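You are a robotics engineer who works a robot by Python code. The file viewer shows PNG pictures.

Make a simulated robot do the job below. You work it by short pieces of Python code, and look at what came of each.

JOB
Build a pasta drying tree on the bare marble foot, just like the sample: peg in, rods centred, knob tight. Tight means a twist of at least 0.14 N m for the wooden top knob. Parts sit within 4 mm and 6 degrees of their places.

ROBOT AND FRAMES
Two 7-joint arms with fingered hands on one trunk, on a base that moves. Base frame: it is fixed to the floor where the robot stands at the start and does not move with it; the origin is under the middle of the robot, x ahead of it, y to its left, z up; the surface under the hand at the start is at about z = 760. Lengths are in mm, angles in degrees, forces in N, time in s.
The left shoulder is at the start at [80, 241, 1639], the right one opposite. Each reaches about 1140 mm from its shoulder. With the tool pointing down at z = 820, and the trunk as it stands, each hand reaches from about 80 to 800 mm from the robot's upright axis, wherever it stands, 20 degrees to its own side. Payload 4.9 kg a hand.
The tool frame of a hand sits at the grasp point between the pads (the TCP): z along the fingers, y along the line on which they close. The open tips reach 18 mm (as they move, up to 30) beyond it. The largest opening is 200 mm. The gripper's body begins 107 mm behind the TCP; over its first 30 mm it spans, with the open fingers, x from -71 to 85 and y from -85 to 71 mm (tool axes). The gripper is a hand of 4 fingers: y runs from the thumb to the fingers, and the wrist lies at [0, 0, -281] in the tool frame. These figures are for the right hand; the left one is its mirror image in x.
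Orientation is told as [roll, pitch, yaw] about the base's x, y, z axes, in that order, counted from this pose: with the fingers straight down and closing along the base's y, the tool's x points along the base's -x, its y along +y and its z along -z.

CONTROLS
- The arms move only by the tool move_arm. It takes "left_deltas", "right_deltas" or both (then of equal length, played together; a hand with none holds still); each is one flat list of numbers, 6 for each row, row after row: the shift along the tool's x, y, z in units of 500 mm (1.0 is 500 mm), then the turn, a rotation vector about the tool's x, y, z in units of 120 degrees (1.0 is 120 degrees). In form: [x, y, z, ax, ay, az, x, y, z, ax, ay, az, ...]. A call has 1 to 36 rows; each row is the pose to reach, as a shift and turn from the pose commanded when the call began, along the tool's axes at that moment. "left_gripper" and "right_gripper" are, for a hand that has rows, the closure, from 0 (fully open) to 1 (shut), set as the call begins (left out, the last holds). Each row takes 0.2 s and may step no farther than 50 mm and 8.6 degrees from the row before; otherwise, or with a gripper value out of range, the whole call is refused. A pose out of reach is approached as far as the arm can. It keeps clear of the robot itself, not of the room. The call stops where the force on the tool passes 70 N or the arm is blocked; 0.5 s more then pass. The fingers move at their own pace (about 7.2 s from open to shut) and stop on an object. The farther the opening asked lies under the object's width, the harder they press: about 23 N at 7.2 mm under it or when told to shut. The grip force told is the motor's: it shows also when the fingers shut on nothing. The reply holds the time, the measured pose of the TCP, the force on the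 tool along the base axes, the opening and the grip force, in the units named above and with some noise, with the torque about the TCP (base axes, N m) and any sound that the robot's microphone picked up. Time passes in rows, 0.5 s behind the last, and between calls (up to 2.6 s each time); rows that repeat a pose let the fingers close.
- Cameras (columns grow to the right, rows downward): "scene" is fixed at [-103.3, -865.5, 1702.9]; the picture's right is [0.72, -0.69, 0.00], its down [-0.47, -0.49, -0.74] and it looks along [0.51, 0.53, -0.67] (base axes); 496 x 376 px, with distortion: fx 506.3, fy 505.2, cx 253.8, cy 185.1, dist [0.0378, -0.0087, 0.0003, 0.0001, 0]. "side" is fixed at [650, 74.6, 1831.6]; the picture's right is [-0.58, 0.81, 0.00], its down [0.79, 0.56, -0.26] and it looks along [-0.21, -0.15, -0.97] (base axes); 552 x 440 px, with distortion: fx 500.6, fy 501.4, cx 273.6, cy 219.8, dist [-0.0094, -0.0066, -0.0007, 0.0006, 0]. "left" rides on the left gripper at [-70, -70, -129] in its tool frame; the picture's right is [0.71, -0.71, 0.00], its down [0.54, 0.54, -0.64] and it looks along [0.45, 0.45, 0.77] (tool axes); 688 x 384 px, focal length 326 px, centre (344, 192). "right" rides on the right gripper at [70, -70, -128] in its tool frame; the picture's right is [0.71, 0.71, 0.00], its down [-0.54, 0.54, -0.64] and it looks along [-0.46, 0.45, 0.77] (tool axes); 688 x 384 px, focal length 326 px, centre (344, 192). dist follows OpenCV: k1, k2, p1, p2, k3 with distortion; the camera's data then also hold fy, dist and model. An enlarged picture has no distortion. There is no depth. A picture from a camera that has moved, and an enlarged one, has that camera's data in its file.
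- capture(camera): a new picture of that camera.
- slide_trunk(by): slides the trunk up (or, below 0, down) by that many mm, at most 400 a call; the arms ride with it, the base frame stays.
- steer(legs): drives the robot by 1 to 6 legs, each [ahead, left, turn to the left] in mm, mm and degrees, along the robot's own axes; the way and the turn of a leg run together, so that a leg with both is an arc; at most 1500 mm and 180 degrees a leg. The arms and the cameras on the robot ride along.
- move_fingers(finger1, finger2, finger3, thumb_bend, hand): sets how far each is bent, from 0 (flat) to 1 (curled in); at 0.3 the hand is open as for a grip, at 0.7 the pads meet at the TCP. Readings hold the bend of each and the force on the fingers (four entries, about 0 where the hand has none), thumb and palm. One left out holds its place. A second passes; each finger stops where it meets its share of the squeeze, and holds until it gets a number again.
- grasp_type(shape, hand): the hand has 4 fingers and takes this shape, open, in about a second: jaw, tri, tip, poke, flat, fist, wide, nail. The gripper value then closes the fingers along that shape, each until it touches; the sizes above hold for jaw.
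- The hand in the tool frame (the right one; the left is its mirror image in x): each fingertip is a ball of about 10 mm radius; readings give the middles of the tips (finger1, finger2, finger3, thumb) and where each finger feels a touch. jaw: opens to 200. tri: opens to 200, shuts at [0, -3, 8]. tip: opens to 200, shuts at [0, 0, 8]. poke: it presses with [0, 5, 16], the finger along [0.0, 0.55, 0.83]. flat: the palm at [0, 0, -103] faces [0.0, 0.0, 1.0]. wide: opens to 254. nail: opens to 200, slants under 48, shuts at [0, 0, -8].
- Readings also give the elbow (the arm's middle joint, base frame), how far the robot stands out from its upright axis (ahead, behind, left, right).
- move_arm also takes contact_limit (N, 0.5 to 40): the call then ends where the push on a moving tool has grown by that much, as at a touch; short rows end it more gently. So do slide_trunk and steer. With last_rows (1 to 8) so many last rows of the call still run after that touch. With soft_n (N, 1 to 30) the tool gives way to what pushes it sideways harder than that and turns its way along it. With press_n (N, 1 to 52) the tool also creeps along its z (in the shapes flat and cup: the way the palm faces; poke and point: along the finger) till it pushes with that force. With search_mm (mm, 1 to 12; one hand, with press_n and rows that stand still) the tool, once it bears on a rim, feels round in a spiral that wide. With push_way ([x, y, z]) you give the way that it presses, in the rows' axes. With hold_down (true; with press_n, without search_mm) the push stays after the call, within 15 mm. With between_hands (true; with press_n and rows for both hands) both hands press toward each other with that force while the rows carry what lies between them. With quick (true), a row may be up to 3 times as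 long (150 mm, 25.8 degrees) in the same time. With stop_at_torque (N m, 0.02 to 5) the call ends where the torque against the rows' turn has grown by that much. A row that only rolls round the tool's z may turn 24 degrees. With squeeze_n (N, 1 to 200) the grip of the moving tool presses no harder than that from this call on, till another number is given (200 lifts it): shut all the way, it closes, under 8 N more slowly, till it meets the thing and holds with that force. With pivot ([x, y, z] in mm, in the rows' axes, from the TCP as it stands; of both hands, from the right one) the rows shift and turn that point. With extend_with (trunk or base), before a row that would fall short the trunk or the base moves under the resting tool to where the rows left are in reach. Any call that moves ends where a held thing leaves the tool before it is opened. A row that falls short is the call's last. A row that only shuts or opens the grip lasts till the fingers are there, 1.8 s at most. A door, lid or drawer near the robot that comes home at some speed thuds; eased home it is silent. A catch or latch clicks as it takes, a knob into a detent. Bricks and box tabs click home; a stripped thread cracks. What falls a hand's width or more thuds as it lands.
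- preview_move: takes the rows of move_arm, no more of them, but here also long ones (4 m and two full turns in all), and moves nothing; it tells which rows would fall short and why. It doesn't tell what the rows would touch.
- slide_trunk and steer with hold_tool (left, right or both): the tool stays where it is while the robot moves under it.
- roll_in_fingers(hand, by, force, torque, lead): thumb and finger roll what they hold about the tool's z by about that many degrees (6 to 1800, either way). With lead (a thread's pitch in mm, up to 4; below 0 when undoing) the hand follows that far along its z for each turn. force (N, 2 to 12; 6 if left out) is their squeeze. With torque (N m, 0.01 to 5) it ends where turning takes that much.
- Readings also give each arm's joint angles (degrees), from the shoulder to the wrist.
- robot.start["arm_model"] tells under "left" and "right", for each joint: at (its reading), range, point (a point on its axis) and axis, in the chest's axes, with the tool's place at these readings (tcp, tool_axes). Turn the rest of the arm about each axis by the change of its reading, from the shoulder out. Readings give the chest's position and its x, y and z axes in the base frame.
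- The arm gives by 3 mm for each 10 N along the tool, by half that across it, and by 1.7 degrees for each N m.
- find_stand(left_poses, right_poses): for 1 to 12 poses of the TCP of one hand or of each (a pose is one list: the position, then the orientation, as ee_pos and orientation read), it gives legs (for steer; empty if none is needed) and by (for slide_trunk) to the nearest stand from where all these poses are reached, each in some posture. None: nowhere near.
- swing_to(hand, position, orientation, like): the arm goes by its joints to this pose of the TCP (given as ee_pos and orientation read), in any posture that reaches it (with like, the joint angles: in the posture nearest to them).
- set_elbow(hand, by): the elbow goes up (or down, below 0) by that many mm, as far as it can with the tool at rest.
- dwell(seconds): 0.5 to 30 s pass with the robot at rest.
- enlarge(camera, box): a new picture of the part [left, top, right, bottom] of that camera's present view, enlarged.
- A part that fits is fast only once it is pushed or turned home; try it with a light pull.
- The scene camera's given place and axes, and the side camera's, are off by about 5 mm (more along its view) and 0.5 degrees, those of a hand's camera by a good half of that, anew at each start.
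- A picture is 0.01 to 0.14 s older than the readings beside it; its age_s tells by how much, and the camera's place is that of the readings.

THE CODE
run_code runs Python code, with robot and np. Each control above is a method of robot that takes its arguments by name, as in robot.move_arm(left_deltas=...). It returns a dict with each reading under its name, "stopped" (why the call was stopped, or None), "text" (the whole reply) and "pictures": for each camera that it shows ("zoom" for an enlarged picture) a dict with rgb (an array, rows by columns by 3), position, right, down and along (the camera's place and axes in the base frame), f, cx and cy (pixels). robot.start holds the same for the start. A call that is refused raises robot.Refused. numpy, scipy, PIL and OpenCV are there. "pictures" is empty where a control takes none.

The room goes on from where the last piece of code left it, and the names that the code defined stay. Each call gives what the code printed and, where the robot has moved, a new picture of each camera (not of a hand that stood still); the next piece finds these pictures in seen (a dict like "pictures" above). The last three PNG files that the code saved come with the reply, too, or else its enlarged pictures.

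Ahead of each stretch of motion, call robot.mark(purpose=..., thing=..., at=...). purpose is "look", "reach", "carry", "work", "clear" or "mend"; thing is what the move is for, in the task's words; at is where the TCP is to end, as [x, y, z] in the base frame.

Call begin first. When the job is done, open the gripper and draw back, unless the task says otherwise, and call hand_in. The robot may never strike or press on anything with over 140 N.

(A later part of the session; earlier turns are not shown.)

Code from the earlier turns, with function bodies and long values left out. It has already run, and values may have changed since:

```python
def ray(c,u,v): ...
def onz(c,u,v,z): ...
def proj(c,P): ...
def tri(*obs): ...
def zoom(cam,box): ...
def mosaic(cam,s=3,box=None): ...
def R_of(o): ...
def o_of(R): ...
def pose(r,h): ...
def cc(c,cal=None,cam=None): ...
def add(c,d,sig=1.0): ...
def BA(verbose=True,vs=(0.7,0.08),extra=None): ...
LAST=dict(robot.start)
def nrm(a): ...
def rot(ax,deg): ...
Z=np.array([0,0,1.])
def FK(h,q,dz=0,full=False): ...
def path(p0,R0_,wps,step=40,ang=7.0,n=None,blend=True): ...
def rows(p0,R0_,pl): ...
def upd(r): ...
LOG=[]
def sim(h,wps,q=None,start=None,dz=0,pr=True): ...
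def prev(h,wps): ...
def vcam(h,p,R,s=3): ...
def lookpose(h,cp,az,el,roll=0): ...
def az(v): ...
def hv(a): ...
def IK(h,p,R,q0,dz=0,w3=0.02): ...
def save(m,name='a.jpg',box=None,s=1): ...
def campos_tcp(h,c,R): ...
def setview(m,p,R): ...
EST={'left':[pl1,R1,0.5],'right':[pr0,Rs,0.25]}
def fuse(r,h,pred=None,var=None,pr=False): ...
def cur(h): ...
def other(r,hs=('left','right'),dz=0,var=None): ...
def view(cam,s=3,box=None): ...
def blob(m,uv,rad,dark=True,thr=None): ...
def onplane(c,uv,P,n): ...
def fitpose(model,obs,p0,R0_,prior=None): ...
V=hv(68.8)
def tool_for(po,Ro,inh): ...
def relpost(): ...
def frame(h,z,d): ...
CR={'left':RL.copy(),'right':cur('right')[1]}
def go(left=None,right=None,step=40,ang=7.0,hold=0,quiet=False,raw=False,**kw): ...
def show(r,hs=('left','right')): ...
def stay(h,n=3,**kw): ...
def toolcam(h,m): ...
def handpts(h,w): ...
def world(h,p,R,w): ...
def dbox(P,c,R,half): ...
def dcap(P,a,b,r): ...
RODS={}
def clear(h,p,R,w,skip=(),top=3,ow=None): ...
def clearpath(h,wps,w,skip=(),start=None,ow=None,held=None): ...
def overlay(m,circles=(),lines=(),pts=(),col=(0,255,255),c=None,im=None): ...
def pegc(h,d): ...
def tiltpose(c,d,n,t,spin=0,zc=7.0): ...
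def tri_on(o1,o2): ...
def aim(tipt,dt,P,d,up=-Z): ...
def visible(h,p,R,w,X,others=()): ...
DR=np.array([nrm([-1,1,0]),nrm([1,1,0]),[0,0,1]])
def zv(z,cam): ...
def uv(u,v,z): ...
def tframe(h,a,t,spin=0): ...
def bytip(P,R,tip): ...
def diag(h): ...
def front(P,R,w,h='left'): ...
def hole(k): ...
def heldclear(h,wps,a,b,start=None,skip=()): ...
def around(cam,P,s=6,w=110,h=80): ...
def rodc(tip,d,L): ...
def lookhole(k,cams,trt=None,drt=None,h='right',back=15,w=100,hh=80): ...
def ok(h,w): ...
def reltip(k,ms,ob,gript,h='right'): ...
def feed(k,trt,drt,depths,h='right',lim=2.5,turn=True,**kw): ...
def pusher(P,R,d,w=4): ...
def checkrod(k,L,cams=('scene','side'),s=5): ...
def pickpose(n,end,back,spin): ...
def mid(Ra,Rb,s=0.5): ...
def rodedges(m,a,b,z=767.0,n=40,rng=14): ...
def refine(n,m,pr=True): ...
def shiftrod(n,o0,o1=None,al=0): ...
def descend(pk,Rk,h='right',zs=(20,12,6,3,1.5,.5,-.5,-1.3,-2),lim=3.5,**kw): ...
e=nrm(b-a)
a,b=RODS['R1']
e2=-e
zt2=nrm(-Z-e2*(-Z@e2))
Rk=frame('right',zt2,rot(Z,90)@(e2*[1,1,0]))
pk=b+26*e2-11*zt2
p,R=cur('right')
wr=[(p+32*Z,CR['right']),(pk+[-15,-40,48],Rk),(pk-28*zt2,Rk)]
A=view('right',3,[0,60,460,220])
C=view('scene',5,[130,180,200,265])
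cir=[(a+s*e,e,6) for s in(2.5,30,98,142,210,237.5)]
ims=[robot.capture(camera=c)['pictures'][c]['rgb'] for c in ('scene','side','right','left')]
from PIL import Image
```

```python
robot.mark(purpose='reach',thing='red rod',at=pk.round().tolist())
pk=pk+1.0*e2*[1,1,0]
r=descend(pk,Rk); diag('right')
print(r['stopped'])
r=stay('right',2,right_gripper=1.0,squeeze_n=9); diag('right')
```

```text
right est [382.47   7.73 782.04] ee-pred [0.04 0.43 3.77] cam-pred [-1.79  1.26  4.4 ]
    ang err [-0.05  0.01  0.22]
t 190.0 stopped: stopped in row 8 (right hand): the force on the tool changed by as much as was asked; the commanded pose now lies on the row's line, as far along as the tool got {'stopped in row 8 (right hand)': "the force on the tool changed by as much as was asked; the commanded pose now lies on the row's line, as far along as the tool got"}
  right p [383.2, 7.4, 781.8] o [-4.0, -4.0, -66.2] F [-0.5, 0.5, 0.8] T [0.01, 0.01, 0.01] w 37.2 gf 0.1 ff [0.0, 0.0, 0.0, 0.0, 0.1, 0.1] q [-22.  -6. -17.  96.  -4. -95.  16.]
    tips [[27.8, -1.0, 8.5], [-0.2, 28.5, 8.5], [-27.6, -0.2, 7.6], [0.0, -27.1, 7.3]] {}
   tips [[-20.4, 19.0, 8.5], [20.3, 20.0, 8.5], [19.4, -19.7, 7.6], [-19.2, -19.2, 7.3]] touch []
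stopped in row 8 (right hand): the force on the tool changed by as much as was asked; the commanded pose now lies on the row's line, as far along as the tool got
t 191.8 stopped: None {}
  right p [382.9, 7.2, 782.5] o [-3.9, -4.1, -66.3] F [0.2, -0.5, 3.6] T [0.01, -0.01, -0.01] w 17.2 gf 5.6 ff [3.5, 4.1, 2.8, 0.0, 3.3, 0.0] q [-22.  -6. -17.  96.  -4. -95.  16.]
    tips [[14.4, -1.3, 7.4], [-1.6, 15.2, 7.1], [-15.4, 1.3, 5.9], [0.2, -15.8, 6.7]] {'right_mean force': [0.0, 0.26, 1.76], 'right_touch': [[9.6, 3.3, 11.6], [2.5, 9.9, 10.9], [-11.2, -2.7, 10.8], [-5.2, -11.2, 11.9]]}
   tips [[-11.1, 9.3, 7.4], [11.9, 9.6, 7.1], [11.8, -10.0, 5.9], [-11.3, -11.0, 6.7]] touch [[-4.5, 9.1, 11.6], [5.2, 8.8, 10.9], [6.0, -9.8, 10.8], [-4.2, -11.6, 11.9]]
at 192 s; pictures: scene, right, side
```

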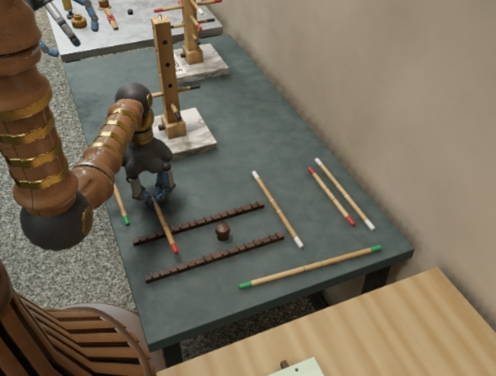

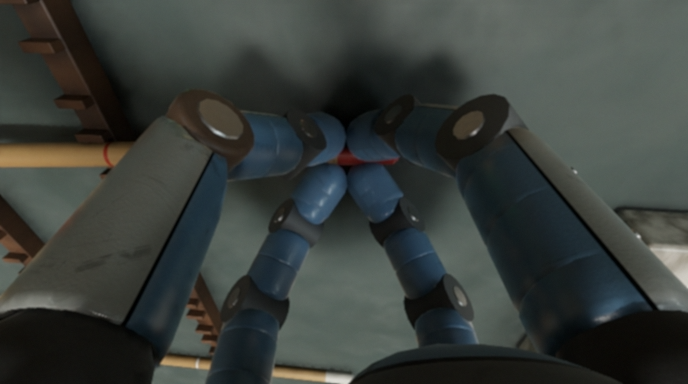

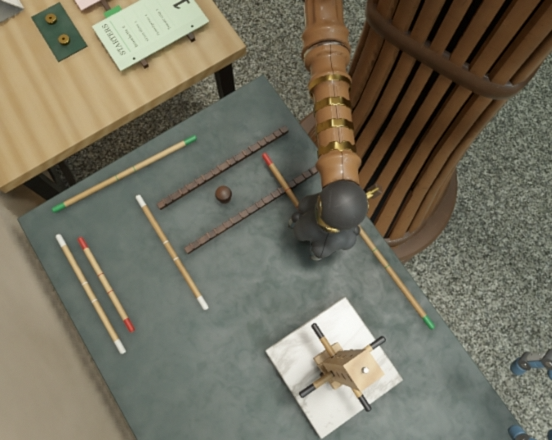

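```python
for i,l in enumerate(LOG):
    if 'right_fingertips' in l and l.get('right_grip_width',99)<25 and i>len(LOG)-45:
        T=(DR@np.array(l['right_fingertips']).T).T.round(1).tolist()
        print(i,l.get('time'),l['right_grip_width'],l.get('right_grip_force'),np.round(l['right_ee_pos']),T,[None if t is None else round(t[2],1) for t in l.get('right_touch',[])])
```

```text
22 None 6.6 None [428.  40. 936.] [[-8.1, 7.8, 7.8], [8.3, 8.3, 5.7], [7.2, -8.5, 6.5], [-7.1, -5.9, 5.8]] [8.5, 6.0, 6.7, 5.4]
23 None 8.3 None [428.  40. 936.] [[-8.1, 7.8, 7.8], [8.3, 8.3, 5.7], [7.2, -8.5, 6.5], [-7.1, -5.9, 5.8]] [7.3, 6.2, 6.8, 6.7]
29 None 15.9 None [571. -56. 780.] [[-11.8, 9.3, 7.4], [11.6, 9.5, 7.2], [11.2, -9.8, 7.2], [-12.0, -11.2, 7.4]] [10.6, 11.3, 10.5, 11.2]
30 None 14.5 None [572. -56. 785.] [[-11.2, 9.0, 6.8], [11.1, 8.4, 7.2], [11.6, -8.1, 6.2], [-8.9, -8.6, 6.0]] [15.3, 15.1, 14.9, 13.0]
31 None 15.2 None [537. -36. 866.] [[-11.7, 7.1, 6.5], [11.5, 7.9, 5.6], [12.7, -8.3, 5.6], [-8.3, -8.9, 6.1]] [12.3, 12.5, 13.3, 12.2]
32 None 15.2 None [689. -82. 807.] [[-11.7, 7.1, 6.5], [11.5, 7.9, 5.6], [12.7, -8.3, 5.6], [-8.3, -8.9, 6.1]] [12.8, 12.3, 13.0, 12.0]
33 None 15.2 None [689. -82. 807.] [[-11.7, 7.1, 6.5], [11.5, 7.9, 5.6], [12.7, -8.3, 5.6], [-8.3, -8.9, 6.1]] [12.8, 12.2, 13.0, 12.1]
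34 None 15.2 None [689. -82. 807.] [[-11.7, 7.1, 6.5], [11.5, 7.9, 5.6], [12.7, -8.3, 5.6], [-8.3, -8.9, 6.1]] [12.6, 12.5, 12.6, 12.4]
35 None 15.2 None [689. -82. 807.] [[-11.7, 7.1, 6.5], [11.5, 7.9, 5.6], [12.7, -8.3, 5.6], [-8.3, -8.9, 6.1]] [13.0, 11.7, 12.4, 11.8]
36 None 15.2 None [689. -82. 807.] [[-11.7, 7.1, 6.5], [11.5, 7.9, 5.6], [12.7, -8.3, 5.6], [-8.3, -8.9, 6.1]] [12.6, 11.9, 13.6, 11.7]
37 None 15.2 None [689. -82. 807.] [[-11.7, 7.1, 6.5], [11.5, 7.9, 5.6], [12.7, -8.3, 5.6], [-8.3, -8.9, 6.1]] [13.1, 12.4, 12.8, 13.0]
38 None 15.2 None [689. -82. 807.] [[-11.7, 7.1, 6.5], [11.5, 7.9, 5.6], [12.7, -8.3, 5.6], [-8.3, -8.9, 6.1]] [13.3, 11.6, 12.8, 11.4]
39 None 15.2 None [689. -82. 807.] [[-11.7, 7.1, 6.5], [11.5, 7.9, 5.6], [12.7, -8.3, 5.6], [-8.3, -8.9, 6.1]] [13.0, 12.3, 13.3, 12.3]
40 None 15.2 None [689. -82. 807.] [[-11.7, 7.1, 6.5], [11.5, 7.9, 5.6], [12.7, -8.3, 5.6], [-8.3, -8.9, 6.1]] [13.2, 12.1, 13.3, 11.9]
41 None 15.2 None [689. -82. 807.] [[-11.7, 7.1, 6.5], [11.5, 7.9, 5.6], [12.7, -8.3, 5.6], [-8.3, -8.9, 6.1]] [12.6, 11.5, 12.7, 12.2]
42 None 15.2 None [690. -81. 807.] [[-11.7, 7.1, 6.5], [11.5, 7.9, 5.6], [12.7, -8.3, 5.6], [-8.3, -8.9, 6.1]] [12.3, 11.9, 13.2, 11.9]
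43 None 15.2 None [689. -81. 807.] [[-11.7, 7.1, 6.5], [11.5, 7.9, 5.6], [12.7, -8.3, 5.6], [-8.3, -8.9, 6.1]] [13.2, 12.9, 13.3, 12.4]
44 None 15.2 None [690. -81. 807.] [[-11.7, 7.1, 6.5], [11.5, 7.9, 5.6], [12.7, -8.3, 5.6], [-8.3, -8.9, 6.1]] [13.4, 11.5, 13.0, 12.0]
45 None 15.2 None [420. 254. 944.] [[-11.7, 7.1, 6.5], [11.5, 7.9, 5.6], [12.7, -8.3, 5.6], [-8.3, -8.9, 6.1]] [12.6, 11.9, 13.2, 11.5]
46 None 15.2 None [504. 221. 947.] [[-11.5, 7.2, 4.7], [11.5, 7.9, 5.6], [12.7, -8.3, 5.6], [-8.9, -9.1, 4.5]] [11.8, 12.2, 13.2, 11.2]
48 None 5.9 None [459. 240. 937.] [[-8.1, 8.3, 7.7], [8.6, 8.3, 8.0], [8.3, -8.4, 7.6], [-8.1, -8.8, 7.8]] []
49 None 4.4 None [492. 227. 936.] [[-9.6, 9.8, 9.2], [9.3, 8.8, 8.6], [9.3, -8.8, 9.6], [-8.8, -9.0, 8.4]] []
52 None 18.2 None [ 252. -275.  780.] [[-10.0, 11.7, 6.8], [10.4, 12.1, 6.2], [10.5, -11.2, 6.9], [-11.1, -10.3, 5.6]] [11.1, 11.5, 11.7, 11.0]
53 None 16.6 None [ 254. -275.  798.] [[-8.8, 10.3, 6.8], [8.3, 10.9, 5.8], [8.2, -11.5, 6.3], [-10.4, -9.4, 5.9]] [14.7, 14.2, 13.1, 14.0]
54 None 16.7 None [526.  12. 910.] [[-8.8, 10.3, 6.8], [8.3, 10.9, 5.8], [7.6, -12.0, 6.3], [-9.3, -10.0, 5.4]] [15.0, 14.7, 15.5, 14.0]
55 None 16.7 None [556.  97. 910.] [[-8.8, 10.3, 6.8], [8.3, 10.9, 5.8], [7.6, -12.0, 6.3], [-9.3, -10.0, 5.4]] [14.5, 12.5, 14.5, 14.0]
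57 None 2.7 None [541.  53. 903.] [[-8.7, 9.5, 8.8], [8.8, 9.3, 8.8], [9.5, -9.5, 9.2], [-8.8, -8.8, 8.9]] []
58 None 3.2 None [554.  88. 904.] [[-8.7, 9.5, 8.8], [9.1, 9.2, 8.4], [9.5, -9.5, 9.2], [-8.8, -8.8, 8.9]] []
61 None 15.2 None [ 314. -170.  799.] [[-8.4, 7.6, 3.9], [5.9, 10.5, 7.2], [6.2, -10.9, 6.3], [-9.0, -8.7, 5.6]] [None, 12.8, 14.7, None]
65 None 17.2 None [383.   7. 782.] [[-11.1, 9.3, 7.4], [11.9, 9.6, 7.1], [11.8, -10.0, 5.9], [-11.3, -11.0, 6.7]] [11.6, 10.9, 10.8, 11.9]
at 192 s; pictures: none, as the robot has not moved
```

```python
H,d=hole(3)
robot.mark(purpose='carry',thing='red rod',at=(H-76*d+16*Z).round().tolist())
p,R=cur('right')
r=go(right=[(p+z_*Z,CR['right']) for z_ in (2,4.5,8,13,20,28)],raw=True); diag('right')
p,R=cur('right')
a,b=RODS['R1']
gript=np.array([0,0,15.5])
drt0=R.T@nrm(a-b); trt0=gript+216*drt0
T=p+R@trt0; print(T)
ms={c:around(c,T-15*(R@drt0),6,70,70) for c in('scene','side')}
save(np.hstack([overlay(m,rodc(T,R@drt0,0)) for m in ms.values()]),'a.png')
for c,m in ms.items(): print(c,proj(cc(m),T),proj(cc(m),T-30*(R@drt0)))
```

```text
right est [382.99   7.19 809.95] ee-pred [ 1.68 -0.64 -0.83] cam-pred [ 0.97 -1.16 -1.09]
    ang err [ 0.02 -0.09 -0.01]
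t 193.5 stopped: None {}
  right p [384.1, 6.9, 809.5] o [-3.9, -4.0, -66.3] F [0.2, -0.2, 0.2] T [-0.04, 0.03, -0.01] w 16.4 gf 8.2 ff [8.5, 9.2, 0.1, 0.0, 4.1, 0.0] q [-22.  -6. -17. 100.  -4. -99.  15.]
    tips [[12.8, -2.3, 6.8], [-2.0, 13.2, 6.7], [-13.9, 2.3, 5.6], [-0.5, -12.5, 4.7]] {'right_touch': [[8.2, -0.2, 12.7], [-0.1, 8.9, 12.4], None, [-0.7, -11.0, 11.8]]}
   tips [[-10.7, 7.4, 6.8], [10.7, 7.9, 6.7], [11.5, -8.2, 5.6], [-8.5, -9.2, 4.7]] touch [[-5.9, 5.7, 12.7], [6.4, 6.2, 12.4], None, [-7.3, -8.3, 11.8]]
[ 303.48 -194.15  815.6 ]
scene [223.63 235.82] [202.7  186.61]
side [193.54 178.46] [237.98 245.36]
at 193 s; pictures: scene, right, side, a.png
```

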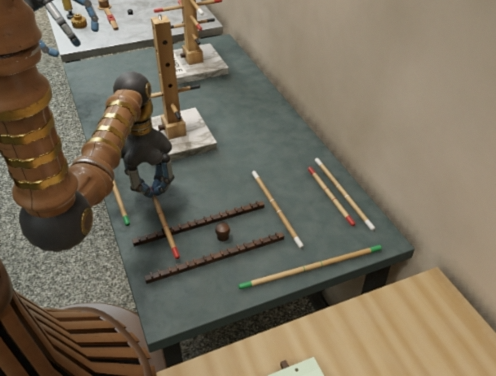

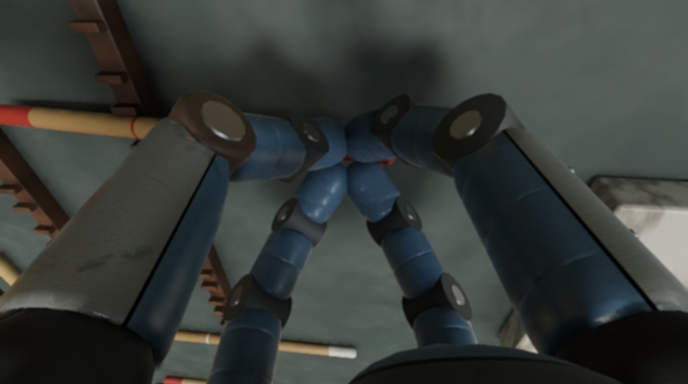

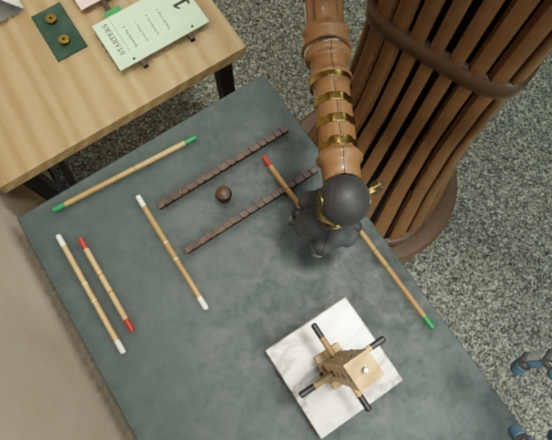

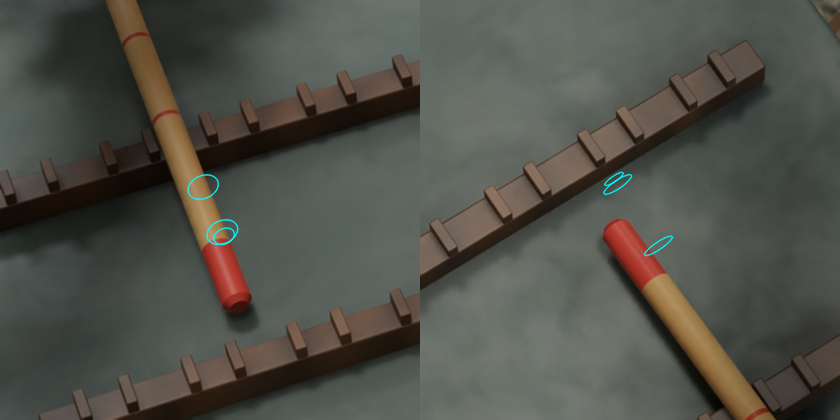

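```python
p,R=cur('right'); Rk=CR['right']
a,b=RODS['R1']; er=nrm(a-b)
p0=np.array([382.9,7.3,783.2])
pk=np.array([382.9,7.3,782.3])+62*er+5.3*Rk[:,2]
print(pk,er)
clearpath('right',[(pk,Rk)],40,skip=('R1',),start=(p0,Rk))
robot.mark(purpose='mend',thing='red rod',at=pk.round().tolist())
r=go(right=[(p0+z_*Z,Rk) for z_ in (20,12,6,2,0)],raw=True); diag('right')
r=stay('right',1,right_gripper=0.81,squeeze_n=200); diag('right')
m=view('right',2); save(overlay(m,[(a,er,6),(b,er,6),(b+30*er,er,6),(b+98*er,er,6),(b+142*er,er,6)],[(a,b)]),'a.png'); refine('R1',m);
```

```text
[360.04 -50.57 783.07] [-0.37 -0.93  0.1 ]
  clear right [(2.5, 'table', 'dist'), (21.1, 'rail1', 'dist'), (37.2, 'G2', 'mid'), (87.3, 'marble', 'prox'), (91.0, 'knob', 'prox')]
    right est [382.88   7.42 784.12] ee-pred [0.1 1.  2.5] cam-pred [-0.29 -0.68  2.54]
    ang err [ 0.01 -0.06 -0.1 ]
t 194.8 stopped: None {}
  right p [383.0, 8.3, 785.7] o [-3.9, -4.0, -66.4] F [-0.6, -2.2, 9.9] T [-0.14, 0.05, 0.02] w 16.1 gf 9.4 ff [7.7, 9.1, 9.0, 0.0, 7.7, 0.0] q [-22.  -6. -18.  96.  -4. -96.  16.]
    tips [[12.8, -2.3, 6.8], [-2.0, 13.2, 6.7], [-13.9, 2.3, 5.6], [0.1, -13.5, 5.9]] {'right_touch': [[9.7, -0.4, 13.4], [-1.3, 10.1, 13.3], [-9.5, -0.8, 12.7], [-2.6, -11.7, 13.3]]}
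   tips [[-10.7, 7.4, 6.8], [10.7, 7.9, 6.7], [11.5, -8.2, 5.6], [-9.6, -9.5, 5.9]] touch [[-7.1, 6.6, 13.4], [8.1, 6.2, 13.3], [6.2, -7.3, 12.7], [-6.4, -10.1, 13.3]]
t 196.7 stopped: None {}
  right p [384.0, 8.4, 786.0] o [-4.0, -4.0, -66.3] F [-0.1, 0.8, -0.8] T [-0.01, 0.01, 0.0] w 37.8 gf 0.2 ff [0.1, 0.0, 0.1, 0.1, 0.0, 0.1] q [-22.  -6. -17.  96.  -4. -96.  15.]
    tips [[29.3, 0.5, 7.7], [0.3, 29.0, 8.6], [-29.4, -0.4, 7.5], [-0.5, -27.8, 8.5]] {'right_mean force': [-0.25, 0.05, 0.2]}
   tips [[-20.4, 21.1, 7.7], [20.3, 20.7, 8.6], [20.5, -21.1, 7.5], [-19.3, -20.0, 8.5]] touch []
R1 right edges 10 s 43.0 206.0 offset ends [3.09 3.21] rms 0.1 width 12.2
at 197 s; pictures: scene, right, side, a.png
```

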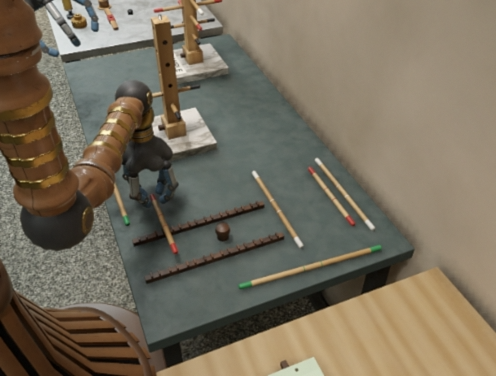

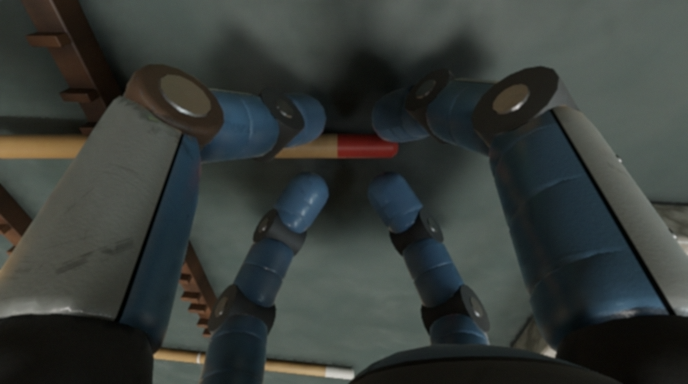

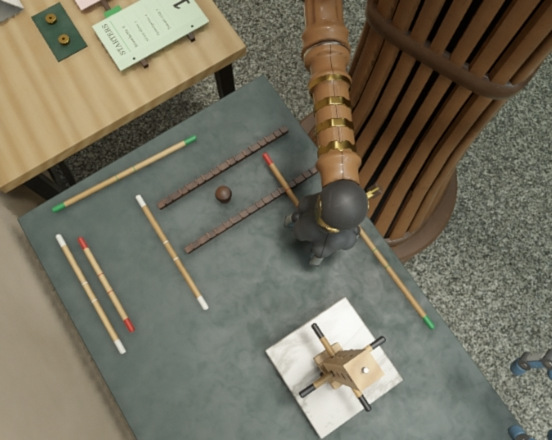

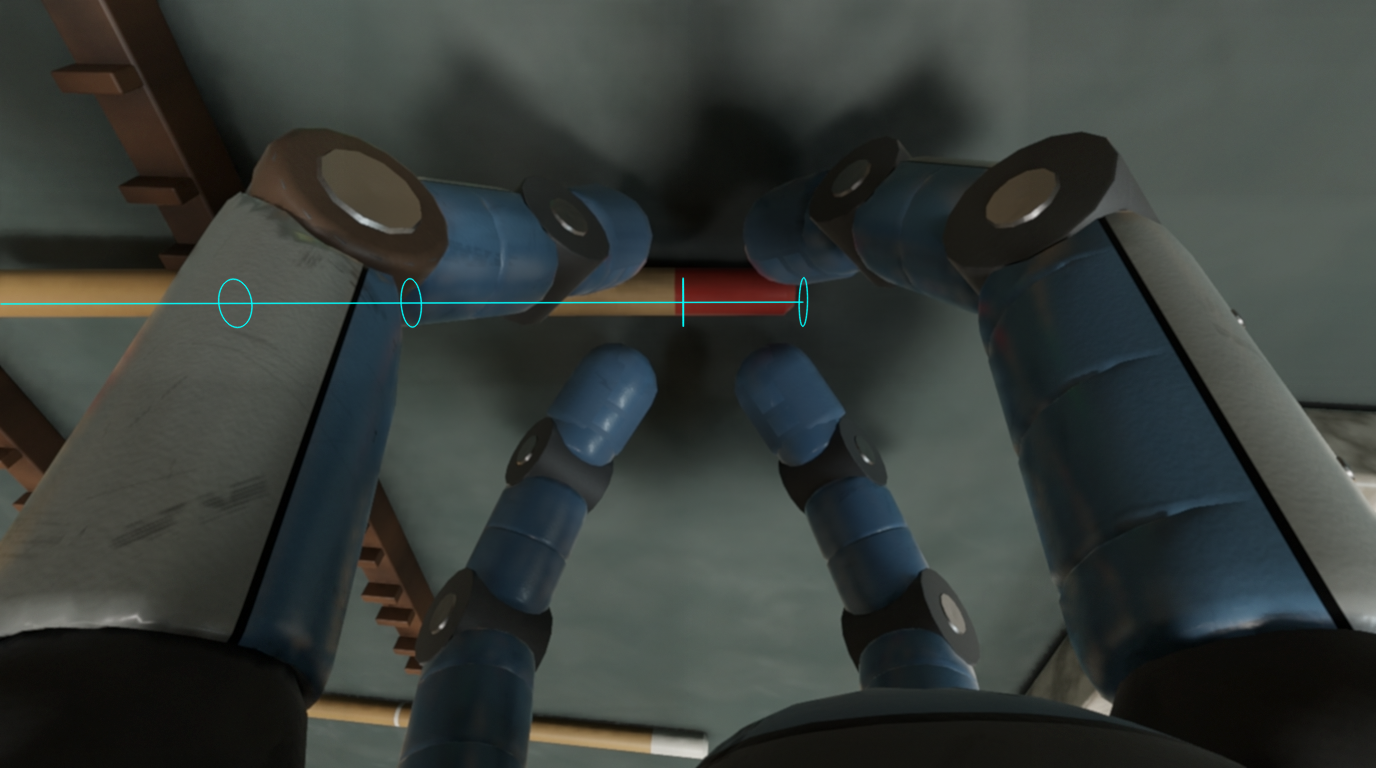

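```python
print(EST['right'], LAST['right_ee_pos'])
print([robot.capture(camera='right')['pictures']['right']['position'] for i in range(3)])
print(seen['right']['position'])
print(robot.preview_move(right_deltas=[0.0]*6)['text'])
```

```text
[array([383.09,   7.56, 784.72]), array([[-0.4 ,  0.92, -0.04],
       [ 0.91,  0.4 , -0.09],
       [-0.07, -0.07, -1.  ]]), np.float64(0.12615211728618608)] [384.0, 8.4, 786.0]
[array([295.8,  55. , 914. ]), array([295.8,  55. , 914. ]), array([295.8,  55. , 914. ])]
[295.8  55.  914. ]
every row is in reach
right fingertips at the last pose, as now bent (base frame): [[371.0, 33.0, 772.0], [409.0, 18.0, 772.0], [394.0, -20.0, 776.0], [357.0, -4.0, 776.0]]
at 197 s; pictures: scene, side
```

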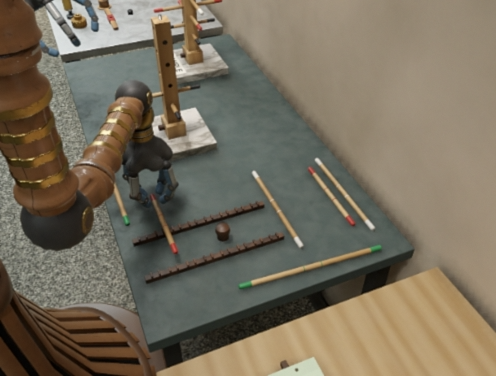

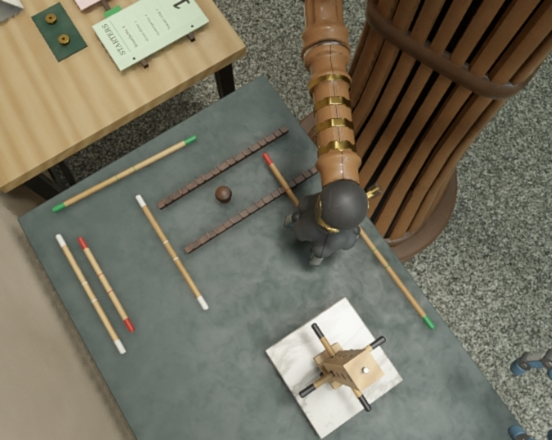

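```python
import re
def cmdpose(h):
    t=robot.preview_move(**{h+'_deltas':[0.0]*6})['text']
    T=np.array(eval(re.search(r'\[\[.*\]\]',t).group(0)))
    return (T-np.array(LAST[h+'_fingertips'])@CR[h].T).mean(0)
print(cmdpose('right'))
shiftrod('R1',1.8,al=-2); a,b=RODS['R1']; er=nrm(a-b)
EST['right'][0]=np.array([383.0,7.4,782.6]); EST['right'][2]=2.0
pk=b+86*er-7.8*Rk[:,2]; print(pk)
p0=b+30*er-12.5*Rk[:,2]
r=go(right=[(p0+(pk-p0)*s,Rk) for s in (0,0.2,0.45,0.7,0.9,1)],raw=True); diag('right'); print(cmdpose('right'))
m=view('right',2); save(overlay(m,[(a,er,6),(b,er,6),(b+30*er,er,6),(b+98*er,er,6),(b+142*er,er,6)],[(a,b)]),'a.png'); refine('R1',m);
```

```text
[382.71   7.43 782.05]
[359.07 -49.12 782.9 ]
    right est [358.69 -48.68 782.16] ee-pred [-0.27  0.52 -1.5 ] cam-pred [-0.74  0.55  0.01]
    ang err [ 0.15 -0.12 -0.1 ]
t 198.1 stopped: None {}
  right p [358.8, -48.6, 781.4] o [-3.8, -3.9, -66.4] F [0.1, 0.4, -0.4] T [-0.01, 0.02, 0.0] w 37.7 gf 0.1 ff [0.0, 0.1, 0.2, 0.1, 0.1, 0.0] q [-20. -13. -13. 102.  -6. -94.   9.]
    tips [[29.3, 0.5, 7.7], [0.3, 29.0, 8.6], [-29.4, -0.4, 7.5], [-0.5, -27.8, 8.5]] {}
   tips [[-20.4, 21.1, 7.7], [20.3, 20.7, 8.6], [20.5, -21.1, 7.5], [-19.3, -20.0, 8.5]] touch []
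[358.7  -48.83 782.55]
R1 right edges 20 s 122.0 206.0 offset ends [-0.45 -0.41] rms 0.28 width 12.3
at 198 s; pictures: scene, right, side, a.png
```

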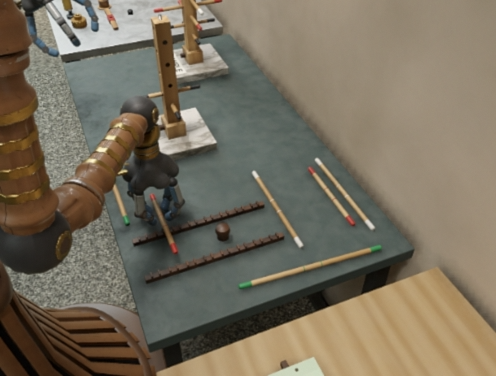

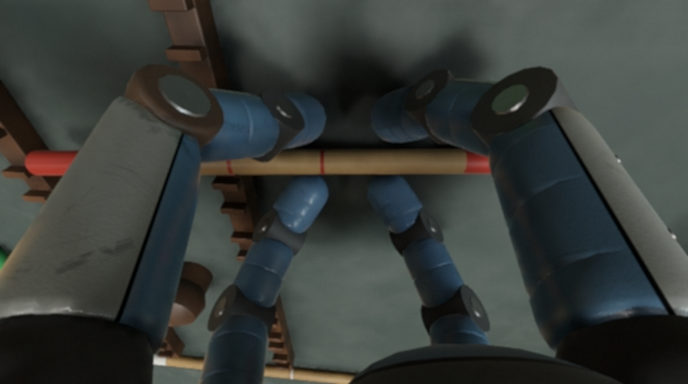

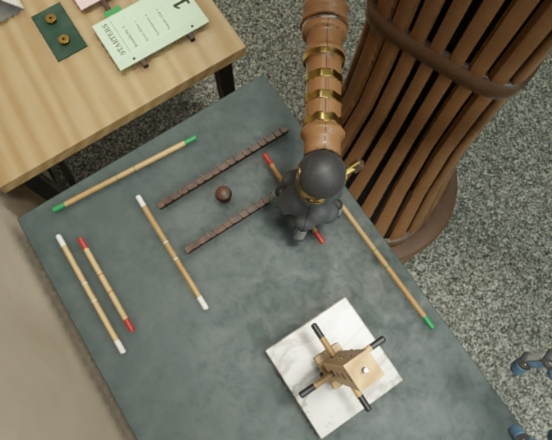

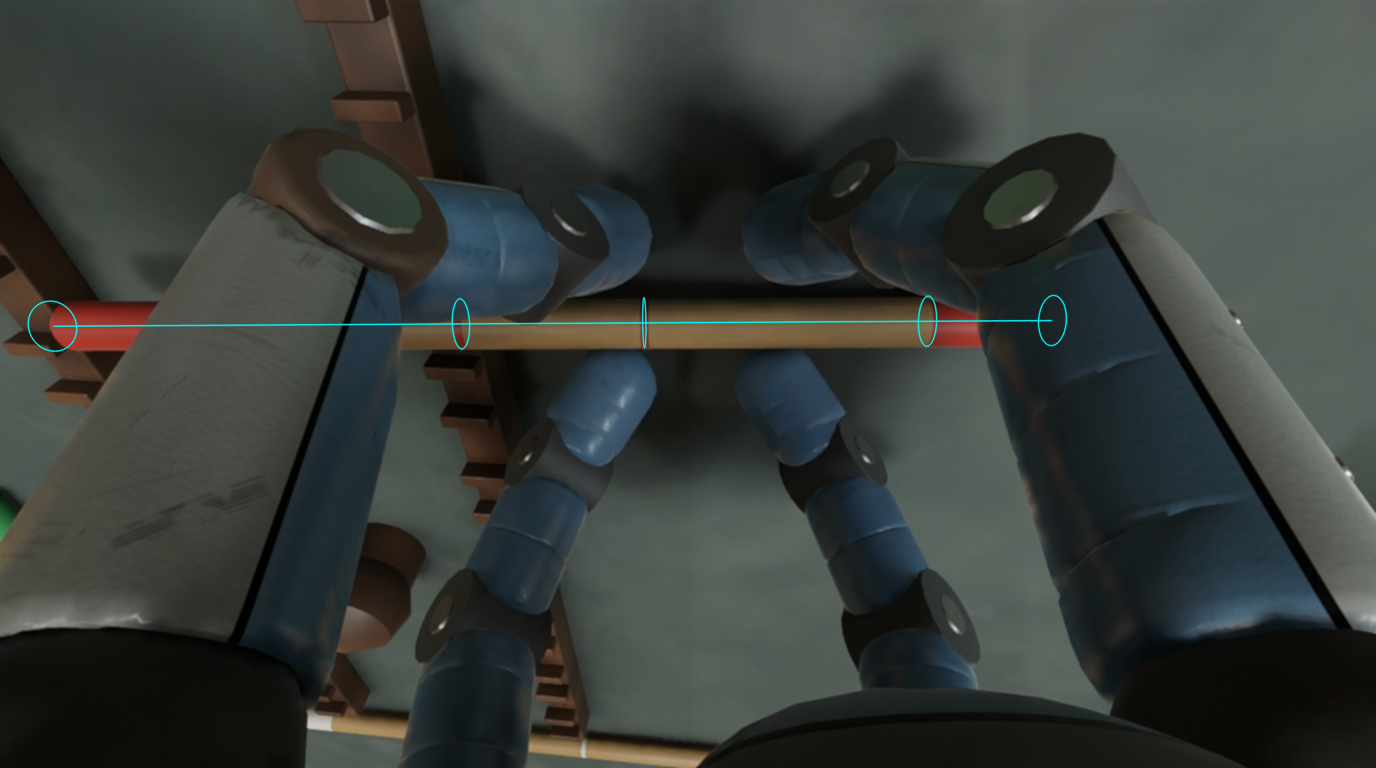

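```python
r=stay('right',2,right_gripper=1.0,squeeze_n=9); diag('right')
```

```text
t 200.0 stopped: None {}
  right p [358.7, -48.5, 781.4] o [-3.8, -4.1, -66.3] F [-0.1, 0.1, 0.2] T [-0.02, 0.04, -0.01] w 18.6 gf 9.1 ff [8.0, 7.7, 9.3, 0.0, 8.5, 0.0] q [-20. -13. -13. 102.  -6. -94.   9.]
    tips [[14.8, -2.5, 5.5], [-3.3, 15.9, 5.9], [-17.0, 3.2, 7.6], [-0.1, -16.8, 7.7]] {'right_mean force': [0.04, -0.07, 0.17], 'right_touch': [[9.4, 2.2, 5.8], [2.2, 10.6, 6.1], [-11.6, -2.1, 7.2], [-5.0, -10.8, 7.8]]}
   tips [[-12.2, 8.7, 5.5], [13.6, 8.9, 5.9], [14.3, -9.8, 7.6], [-11.8, -12.0, 7.7]] touch [[-5.1, 8.2, 5.8], [5.9, 9.1, 6.1], [6.7, -9.7, 7.2], [-4.1, -11.2, 7.8]]
at 200 s; pictures: scene, right, side
```

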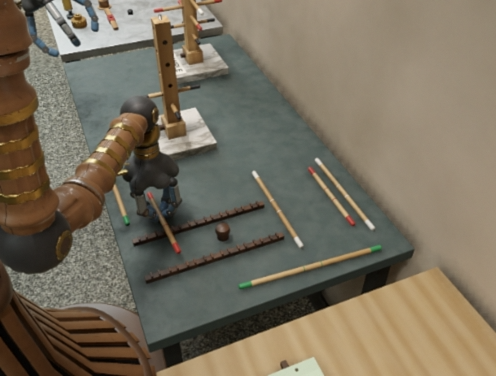

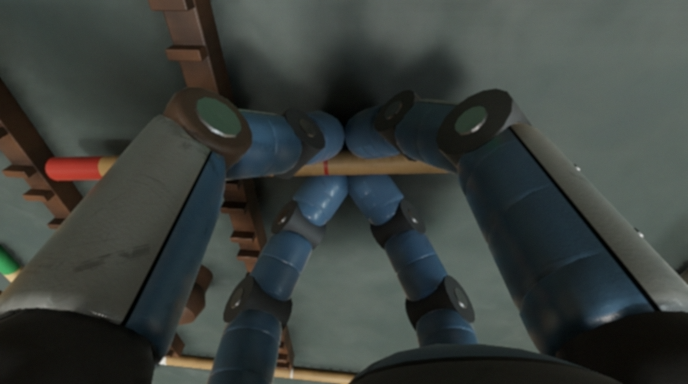

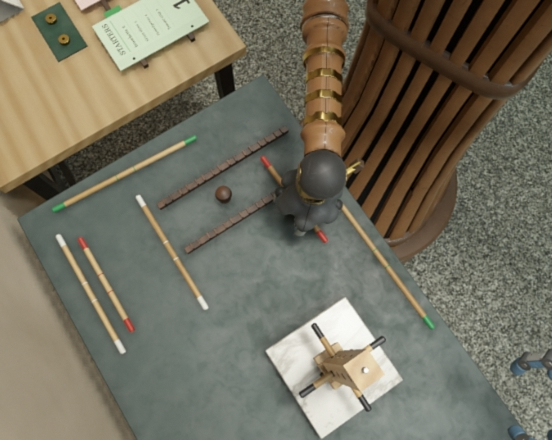

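```python
p,R=cur('right'); a,b=RODS['R1']
ms={c:around(c,a-15*er,6,60,60) for c in('scene','side')}; ms['right']=around('right',a-15*er,3,120,120)
ms2={c:around(c,b+15*er,6,60,60) for c in('scene','side')}
save(np.vstack([np.hstack([m['rgb'] for m in ms.values()]),np.hstack([m['rgb'] for m in ms2.values()]+[np.zeros((360,360,3),np.uint8)])]),'a.png')
gript=np.array([-0.8,0.2,6.7]); trt=R.T@(a-p); drt=nrm(trt-gript)
H,d=hole(3)
for roll in (0,15,25,35):
  for dz in (0,90):
    print(roll,dz)
    P,Rr=aim(trt,drt,H-10*d,d,up=rot(d,roll)@-Z)
    q=sim('right',[(P,Rr),(P+85*d,Rr)],dz=dz)
print(rot(d,20)@-Z)
```

```text
0 0
  sim right [421. 253. 999.] q [ -38.   23.  -22.   92.   10. -113.  -51.] err 0.0 elbow [ 234.  -95. 1154.]
  sim right [500. 222. 999.] q [ -35.   26.  -18.   87.    9. -112.  -60.] err 0.0 elbow [ 261.  -97. 1165.]
0 90
  sim right [421. 253. 999.] q [ -39.   21.  -22.   83.    8. -102.  -53.] err 0.0 elbow [ 219. -107. 1235.]
  sim right [500. 222. 999.] q [ -35.   24.  -18.   78.    8. -100.  -61.] err 0.0 elbow [ 247. -105. 1246.]
15 0
  sim right [420. 251. 999.] q [ -35.   14.  -21.  104.    9. -101.  -55.] err 0.0 elbow [ 187. -145. 1125.]
  sim right [500. 220. 999.] q [ -31.   17.  -17.   99.   11. -101.  -63.] err 0.0 elbow [ 215. -142. 1134.]
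15 90
  sim right [420. 251. 999.] q [-35.  11. -22.  95.   7. -90. -57.] err 0.0 elbow [ 168. -159. 1207.]
  sim right [500. 220. 999.] q [-31.  14. -17.  90.  10. -89. -65.] err 0.0 elbow [ 198. -153. 1216.]
25 0
  sim right [420. 250. 998.] q [-33.   7. -21. 109.   9. -91. -58.] err 0.0 elbow [ 149. -176. 1111.]
  sim right [499. 220. 998.] q [-29.  11. -16. 104.  13. -91. -66.] err 0.0 elbow [ 180. -170. 1118.]
25 90
  sim right [420. 250. 998.] q [-32.   4. -21. 100.   8. -79. -61.] err 0.0 elbow [ 130. -189. 1197.]
  sim right [499. 220. 998.] q [-29.   8. -16.  95.  13. -80. -69.] err 0.0 elbow [ 163. -180. 1203.]
35 0
  sim right [420. 249. 998.] q [-31.   1. -19. 113.  11. -80. -62.] err 0.0 elbow [ 108. -205. 1103.]
  sim right [499. 219. 997.] q [-27.   5. -14. 108.  17. -81. -70.] err 0.0 elbow [ 143. -195. 1108.]
35 90
  sim right [420. 249. 998.] q [-30.  -2. -19. 102.  12. -68. -66.] err 0.0 elbow [  93. -215. 1192.]
  sim right [499. 219. 997.] q [-27.   3. -14.  98.  18. -69. -74.] err 0.0 elbow [ 128. -203. 1195.]
[ 0.12  0.32 -0.94]
at 200 s; pictures: a.png
```

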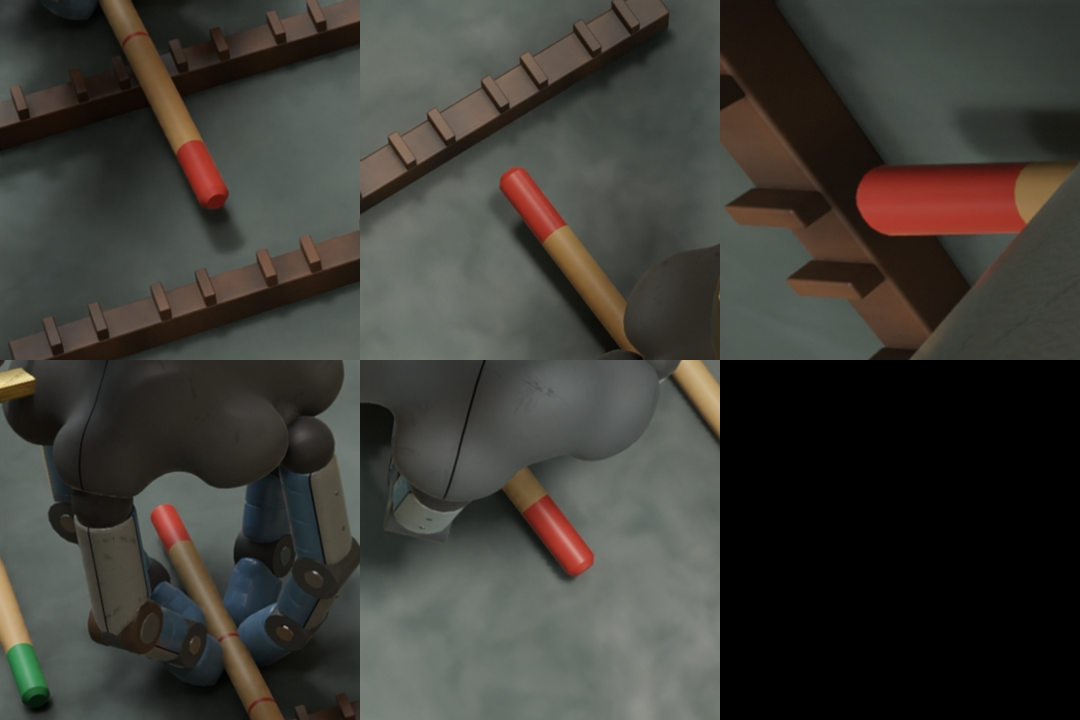

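```python
T,e1=tri((cc(ms['scene']),216,201),(cc(ms['side']),151,172)); B_,e2_=tri((cc(ms2['scene']),162,151),(cc(ms2['side']),222,210))
print(T,e1,B_,e2_,np.linalg.norm(T-B_), R.T@(T-p), R.T@(B_-p))
T3,e3=tri((cc(ms['scene']),214,197),(cc(ms['side']),154.5,177),(cc(ms['right']),169,201)); print(T3,e3)
drt=nrm(R.T@(T3-p)-gript); trt=R.T@(T3-p)+2.5*drt; print(trt,drt,R.T@nrm(T-B_))
RODS.pop('R1')
H,d=hole(3); P,Rr=aim(trt,drt,H-10*d,d,up=rot(d,15)@-Z)
Rk=CR['right']
w=[(p+8*Z,Rk),(p+35*Z,Rk),(np.array([375,60,930.]),mid(Rk,Rr,0.45)),(P-28*d-25*V,mid(Rk,Rr,0.93)),(P-12*d,Rr),(P,Rr)]
clearpath('right',w,20); heldclear('right',w[1:],trt,trt-240*drt,start=w[0]); sim('right',w); ok('right',w)
```

```text
[ 311.01 -192.92  786.5 ] [0.5, 0.5] [387.29  33.42 773.7 ] [0.35, 0.35] 239.19763818336074 [-113.03 -101.19   10.44] [64.03 59.29 -0.07]
[ 311.89 -190.27  785.08] [0.76, 0.92, 0.77]
[-112.71 -100.91   11.67] [-0.74 -0.67  0.03] [-0.74 -0.67  0.04]
  clear right [(7.6, 'table', 'dist'), (29.7, 'rail1', 'dist'), (42.9, 'G2', 'mid'), (82.7, 'hand', 'prox'), (87.5, 'K2', 'dist')]
  held [('post', 3.9), ('rail1', 5.4), ('table', 14.3), ('rail0', 27.2), ('K2', 52.0)]
  sim right [359. -49. 790.] q [-20. -12. -13. 103.  -6. -95.   9.] err 0.0 elbow [  22. -249. 1105.]
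  sim right [359. -49. 817.] q [-20. -12. -13. 107.  -6. -99.   9.] err 0.0 elbow [  21. -250. 1105.]
  sim right [375.  60. 930.] q [ -28.   -6.  -18.  117.   -5. -106.  -18.] err 0.0 elbow [  66. -231. 1101.]
  sim right [388. 237. 999.] q [ -37.   10.  -22.  108.    4. -104.  -44.] err 0.0 elbow [ 163. -156. 1117.]
  sim right [412. 255. 999.] q [ -37.   13.  -21.  104.    6. -101.  -50.] err 0.0 elbow [ 180. -144. 1123.]
  sim right [423. 250. 999.] q [ -37.   13.  -20.  104.    6. -101.  -52.] err 0.0 elbow [ 183. -144. 1124.]
at 200 s; pictures: scene, side
```

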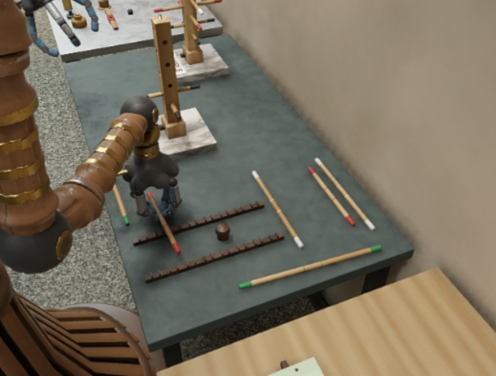

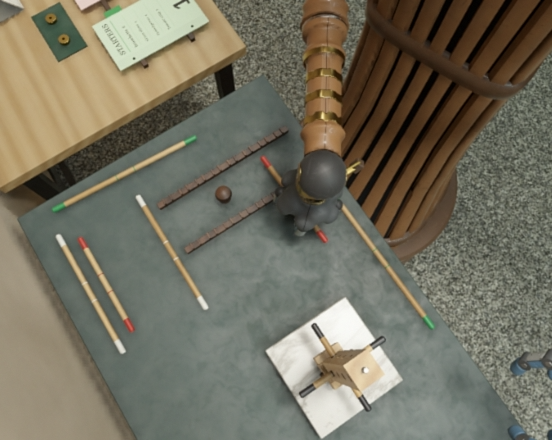

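```python
robot.mark(purpose='carry',thing='red rod',at=(P+87*d).round().tolist())
r=go(right=w,step=30,ang=7); diag('right')
ms=lookhole(3,('right','left','scene'),trt,drt,w=80,hh=70)
```

```text
right est [423.73 248.35 999.73] ee-pred [ 0.58 -2.42  0.7 ] cam-pred [ 1.32 -2.13  1.81]
    ang err [ 0.15  0.28 -0.18]
t 203.9 stopped: None {}
  right p [423.6, 247.8, 999.5] o [10.4, -11.0, 19.4] F [-0.6, -0.2, -0.4] T [0.0, 0.01, 0.0] w 18.2 gf 8.9 ff [10.4, 10.2, 10.8, 0.0, 10.6, 0.0] q [ -33.   13.  -24.  105.    7. -102.  -51.]
    tips [[14.9, -3.5, 7.1], [-1.7, 15.8, 6.7], [-17.0, 3.2, 7.6], [-0.1, -16.8, 7.7]] {'right_touch': [[10.5, 2.6, 6.6], [1.7, 11.6, 7.7], [-12.7, -1.7, 7.2], [-5.2, -11.1, 7.7]]}
   tips [[-13.0, 8.1, 7.1], [12.4, 10.0, 6.7], [14.3, -9.8, 7.6], [-11.8, -12.0, 7.7]] touch [[-5.6, 9.3, 6.6], [7.0, 9.4, 7.7], [7.8, -10.2, 7.2], [-4.2, -11.5, 7.7]]
right hole [ 79.5 220.5] last circle [184.3 203.1] cap [494.7 194.6]
left hole [290.7 226.9] last circle [247.7 220.2] cap [151.8 197.9]
scene hole [275.4 205.9] last circle [252.5 212.5] cap [192.8 224. ]
at 204 s; pictures: scene, right, side, a.png
```

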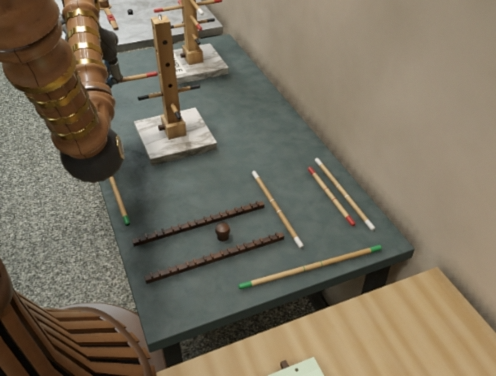

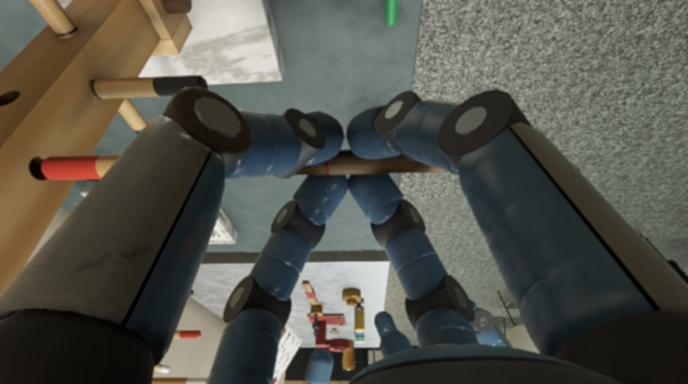

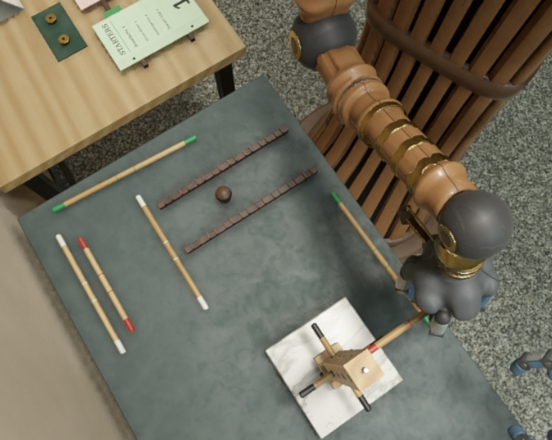

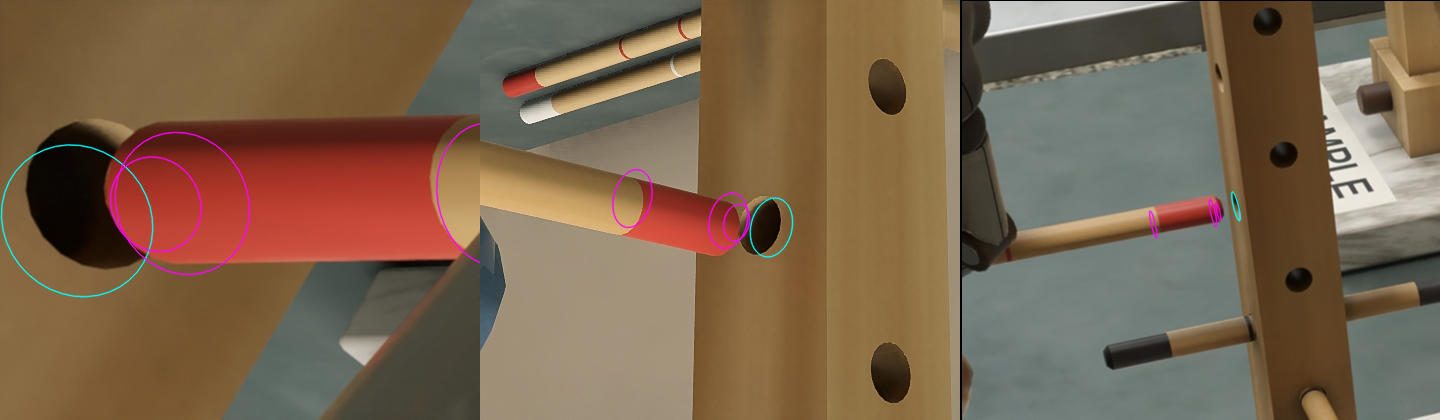

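```python
gript=np.array([-0.6,0.2,7.2])
trt,drt=reltip(3,ms,{'right':((103,194),{2.5:(178,192.5),30:(489,188)}),'left':((279,225),{2.5:(241,226),30:(143,206)}),'scene':((277,204),{2.5:(257,210),30:(196,220.5)})},gript)
print(trt,drt)
save(np.hstack([ms['left']['rgb'][130:310,100:340],ms['scene']['rgb'][130:310,100:340]]),'a.png',s=3)
```

```text
tip-hole (along,left,up) [-7.15 -2.02  2.16] dir [-0.2   0.65] len 152.6 res [-0.2  1.2  0.9 -3.  -0.2  1.6  1.  -0.8 -0.1 -2.6  0.9 -1.3]
[-114.21 -101.63    9.71] [-0.74 -0.67  0.02]
at 204 s; pictures: a.png
```

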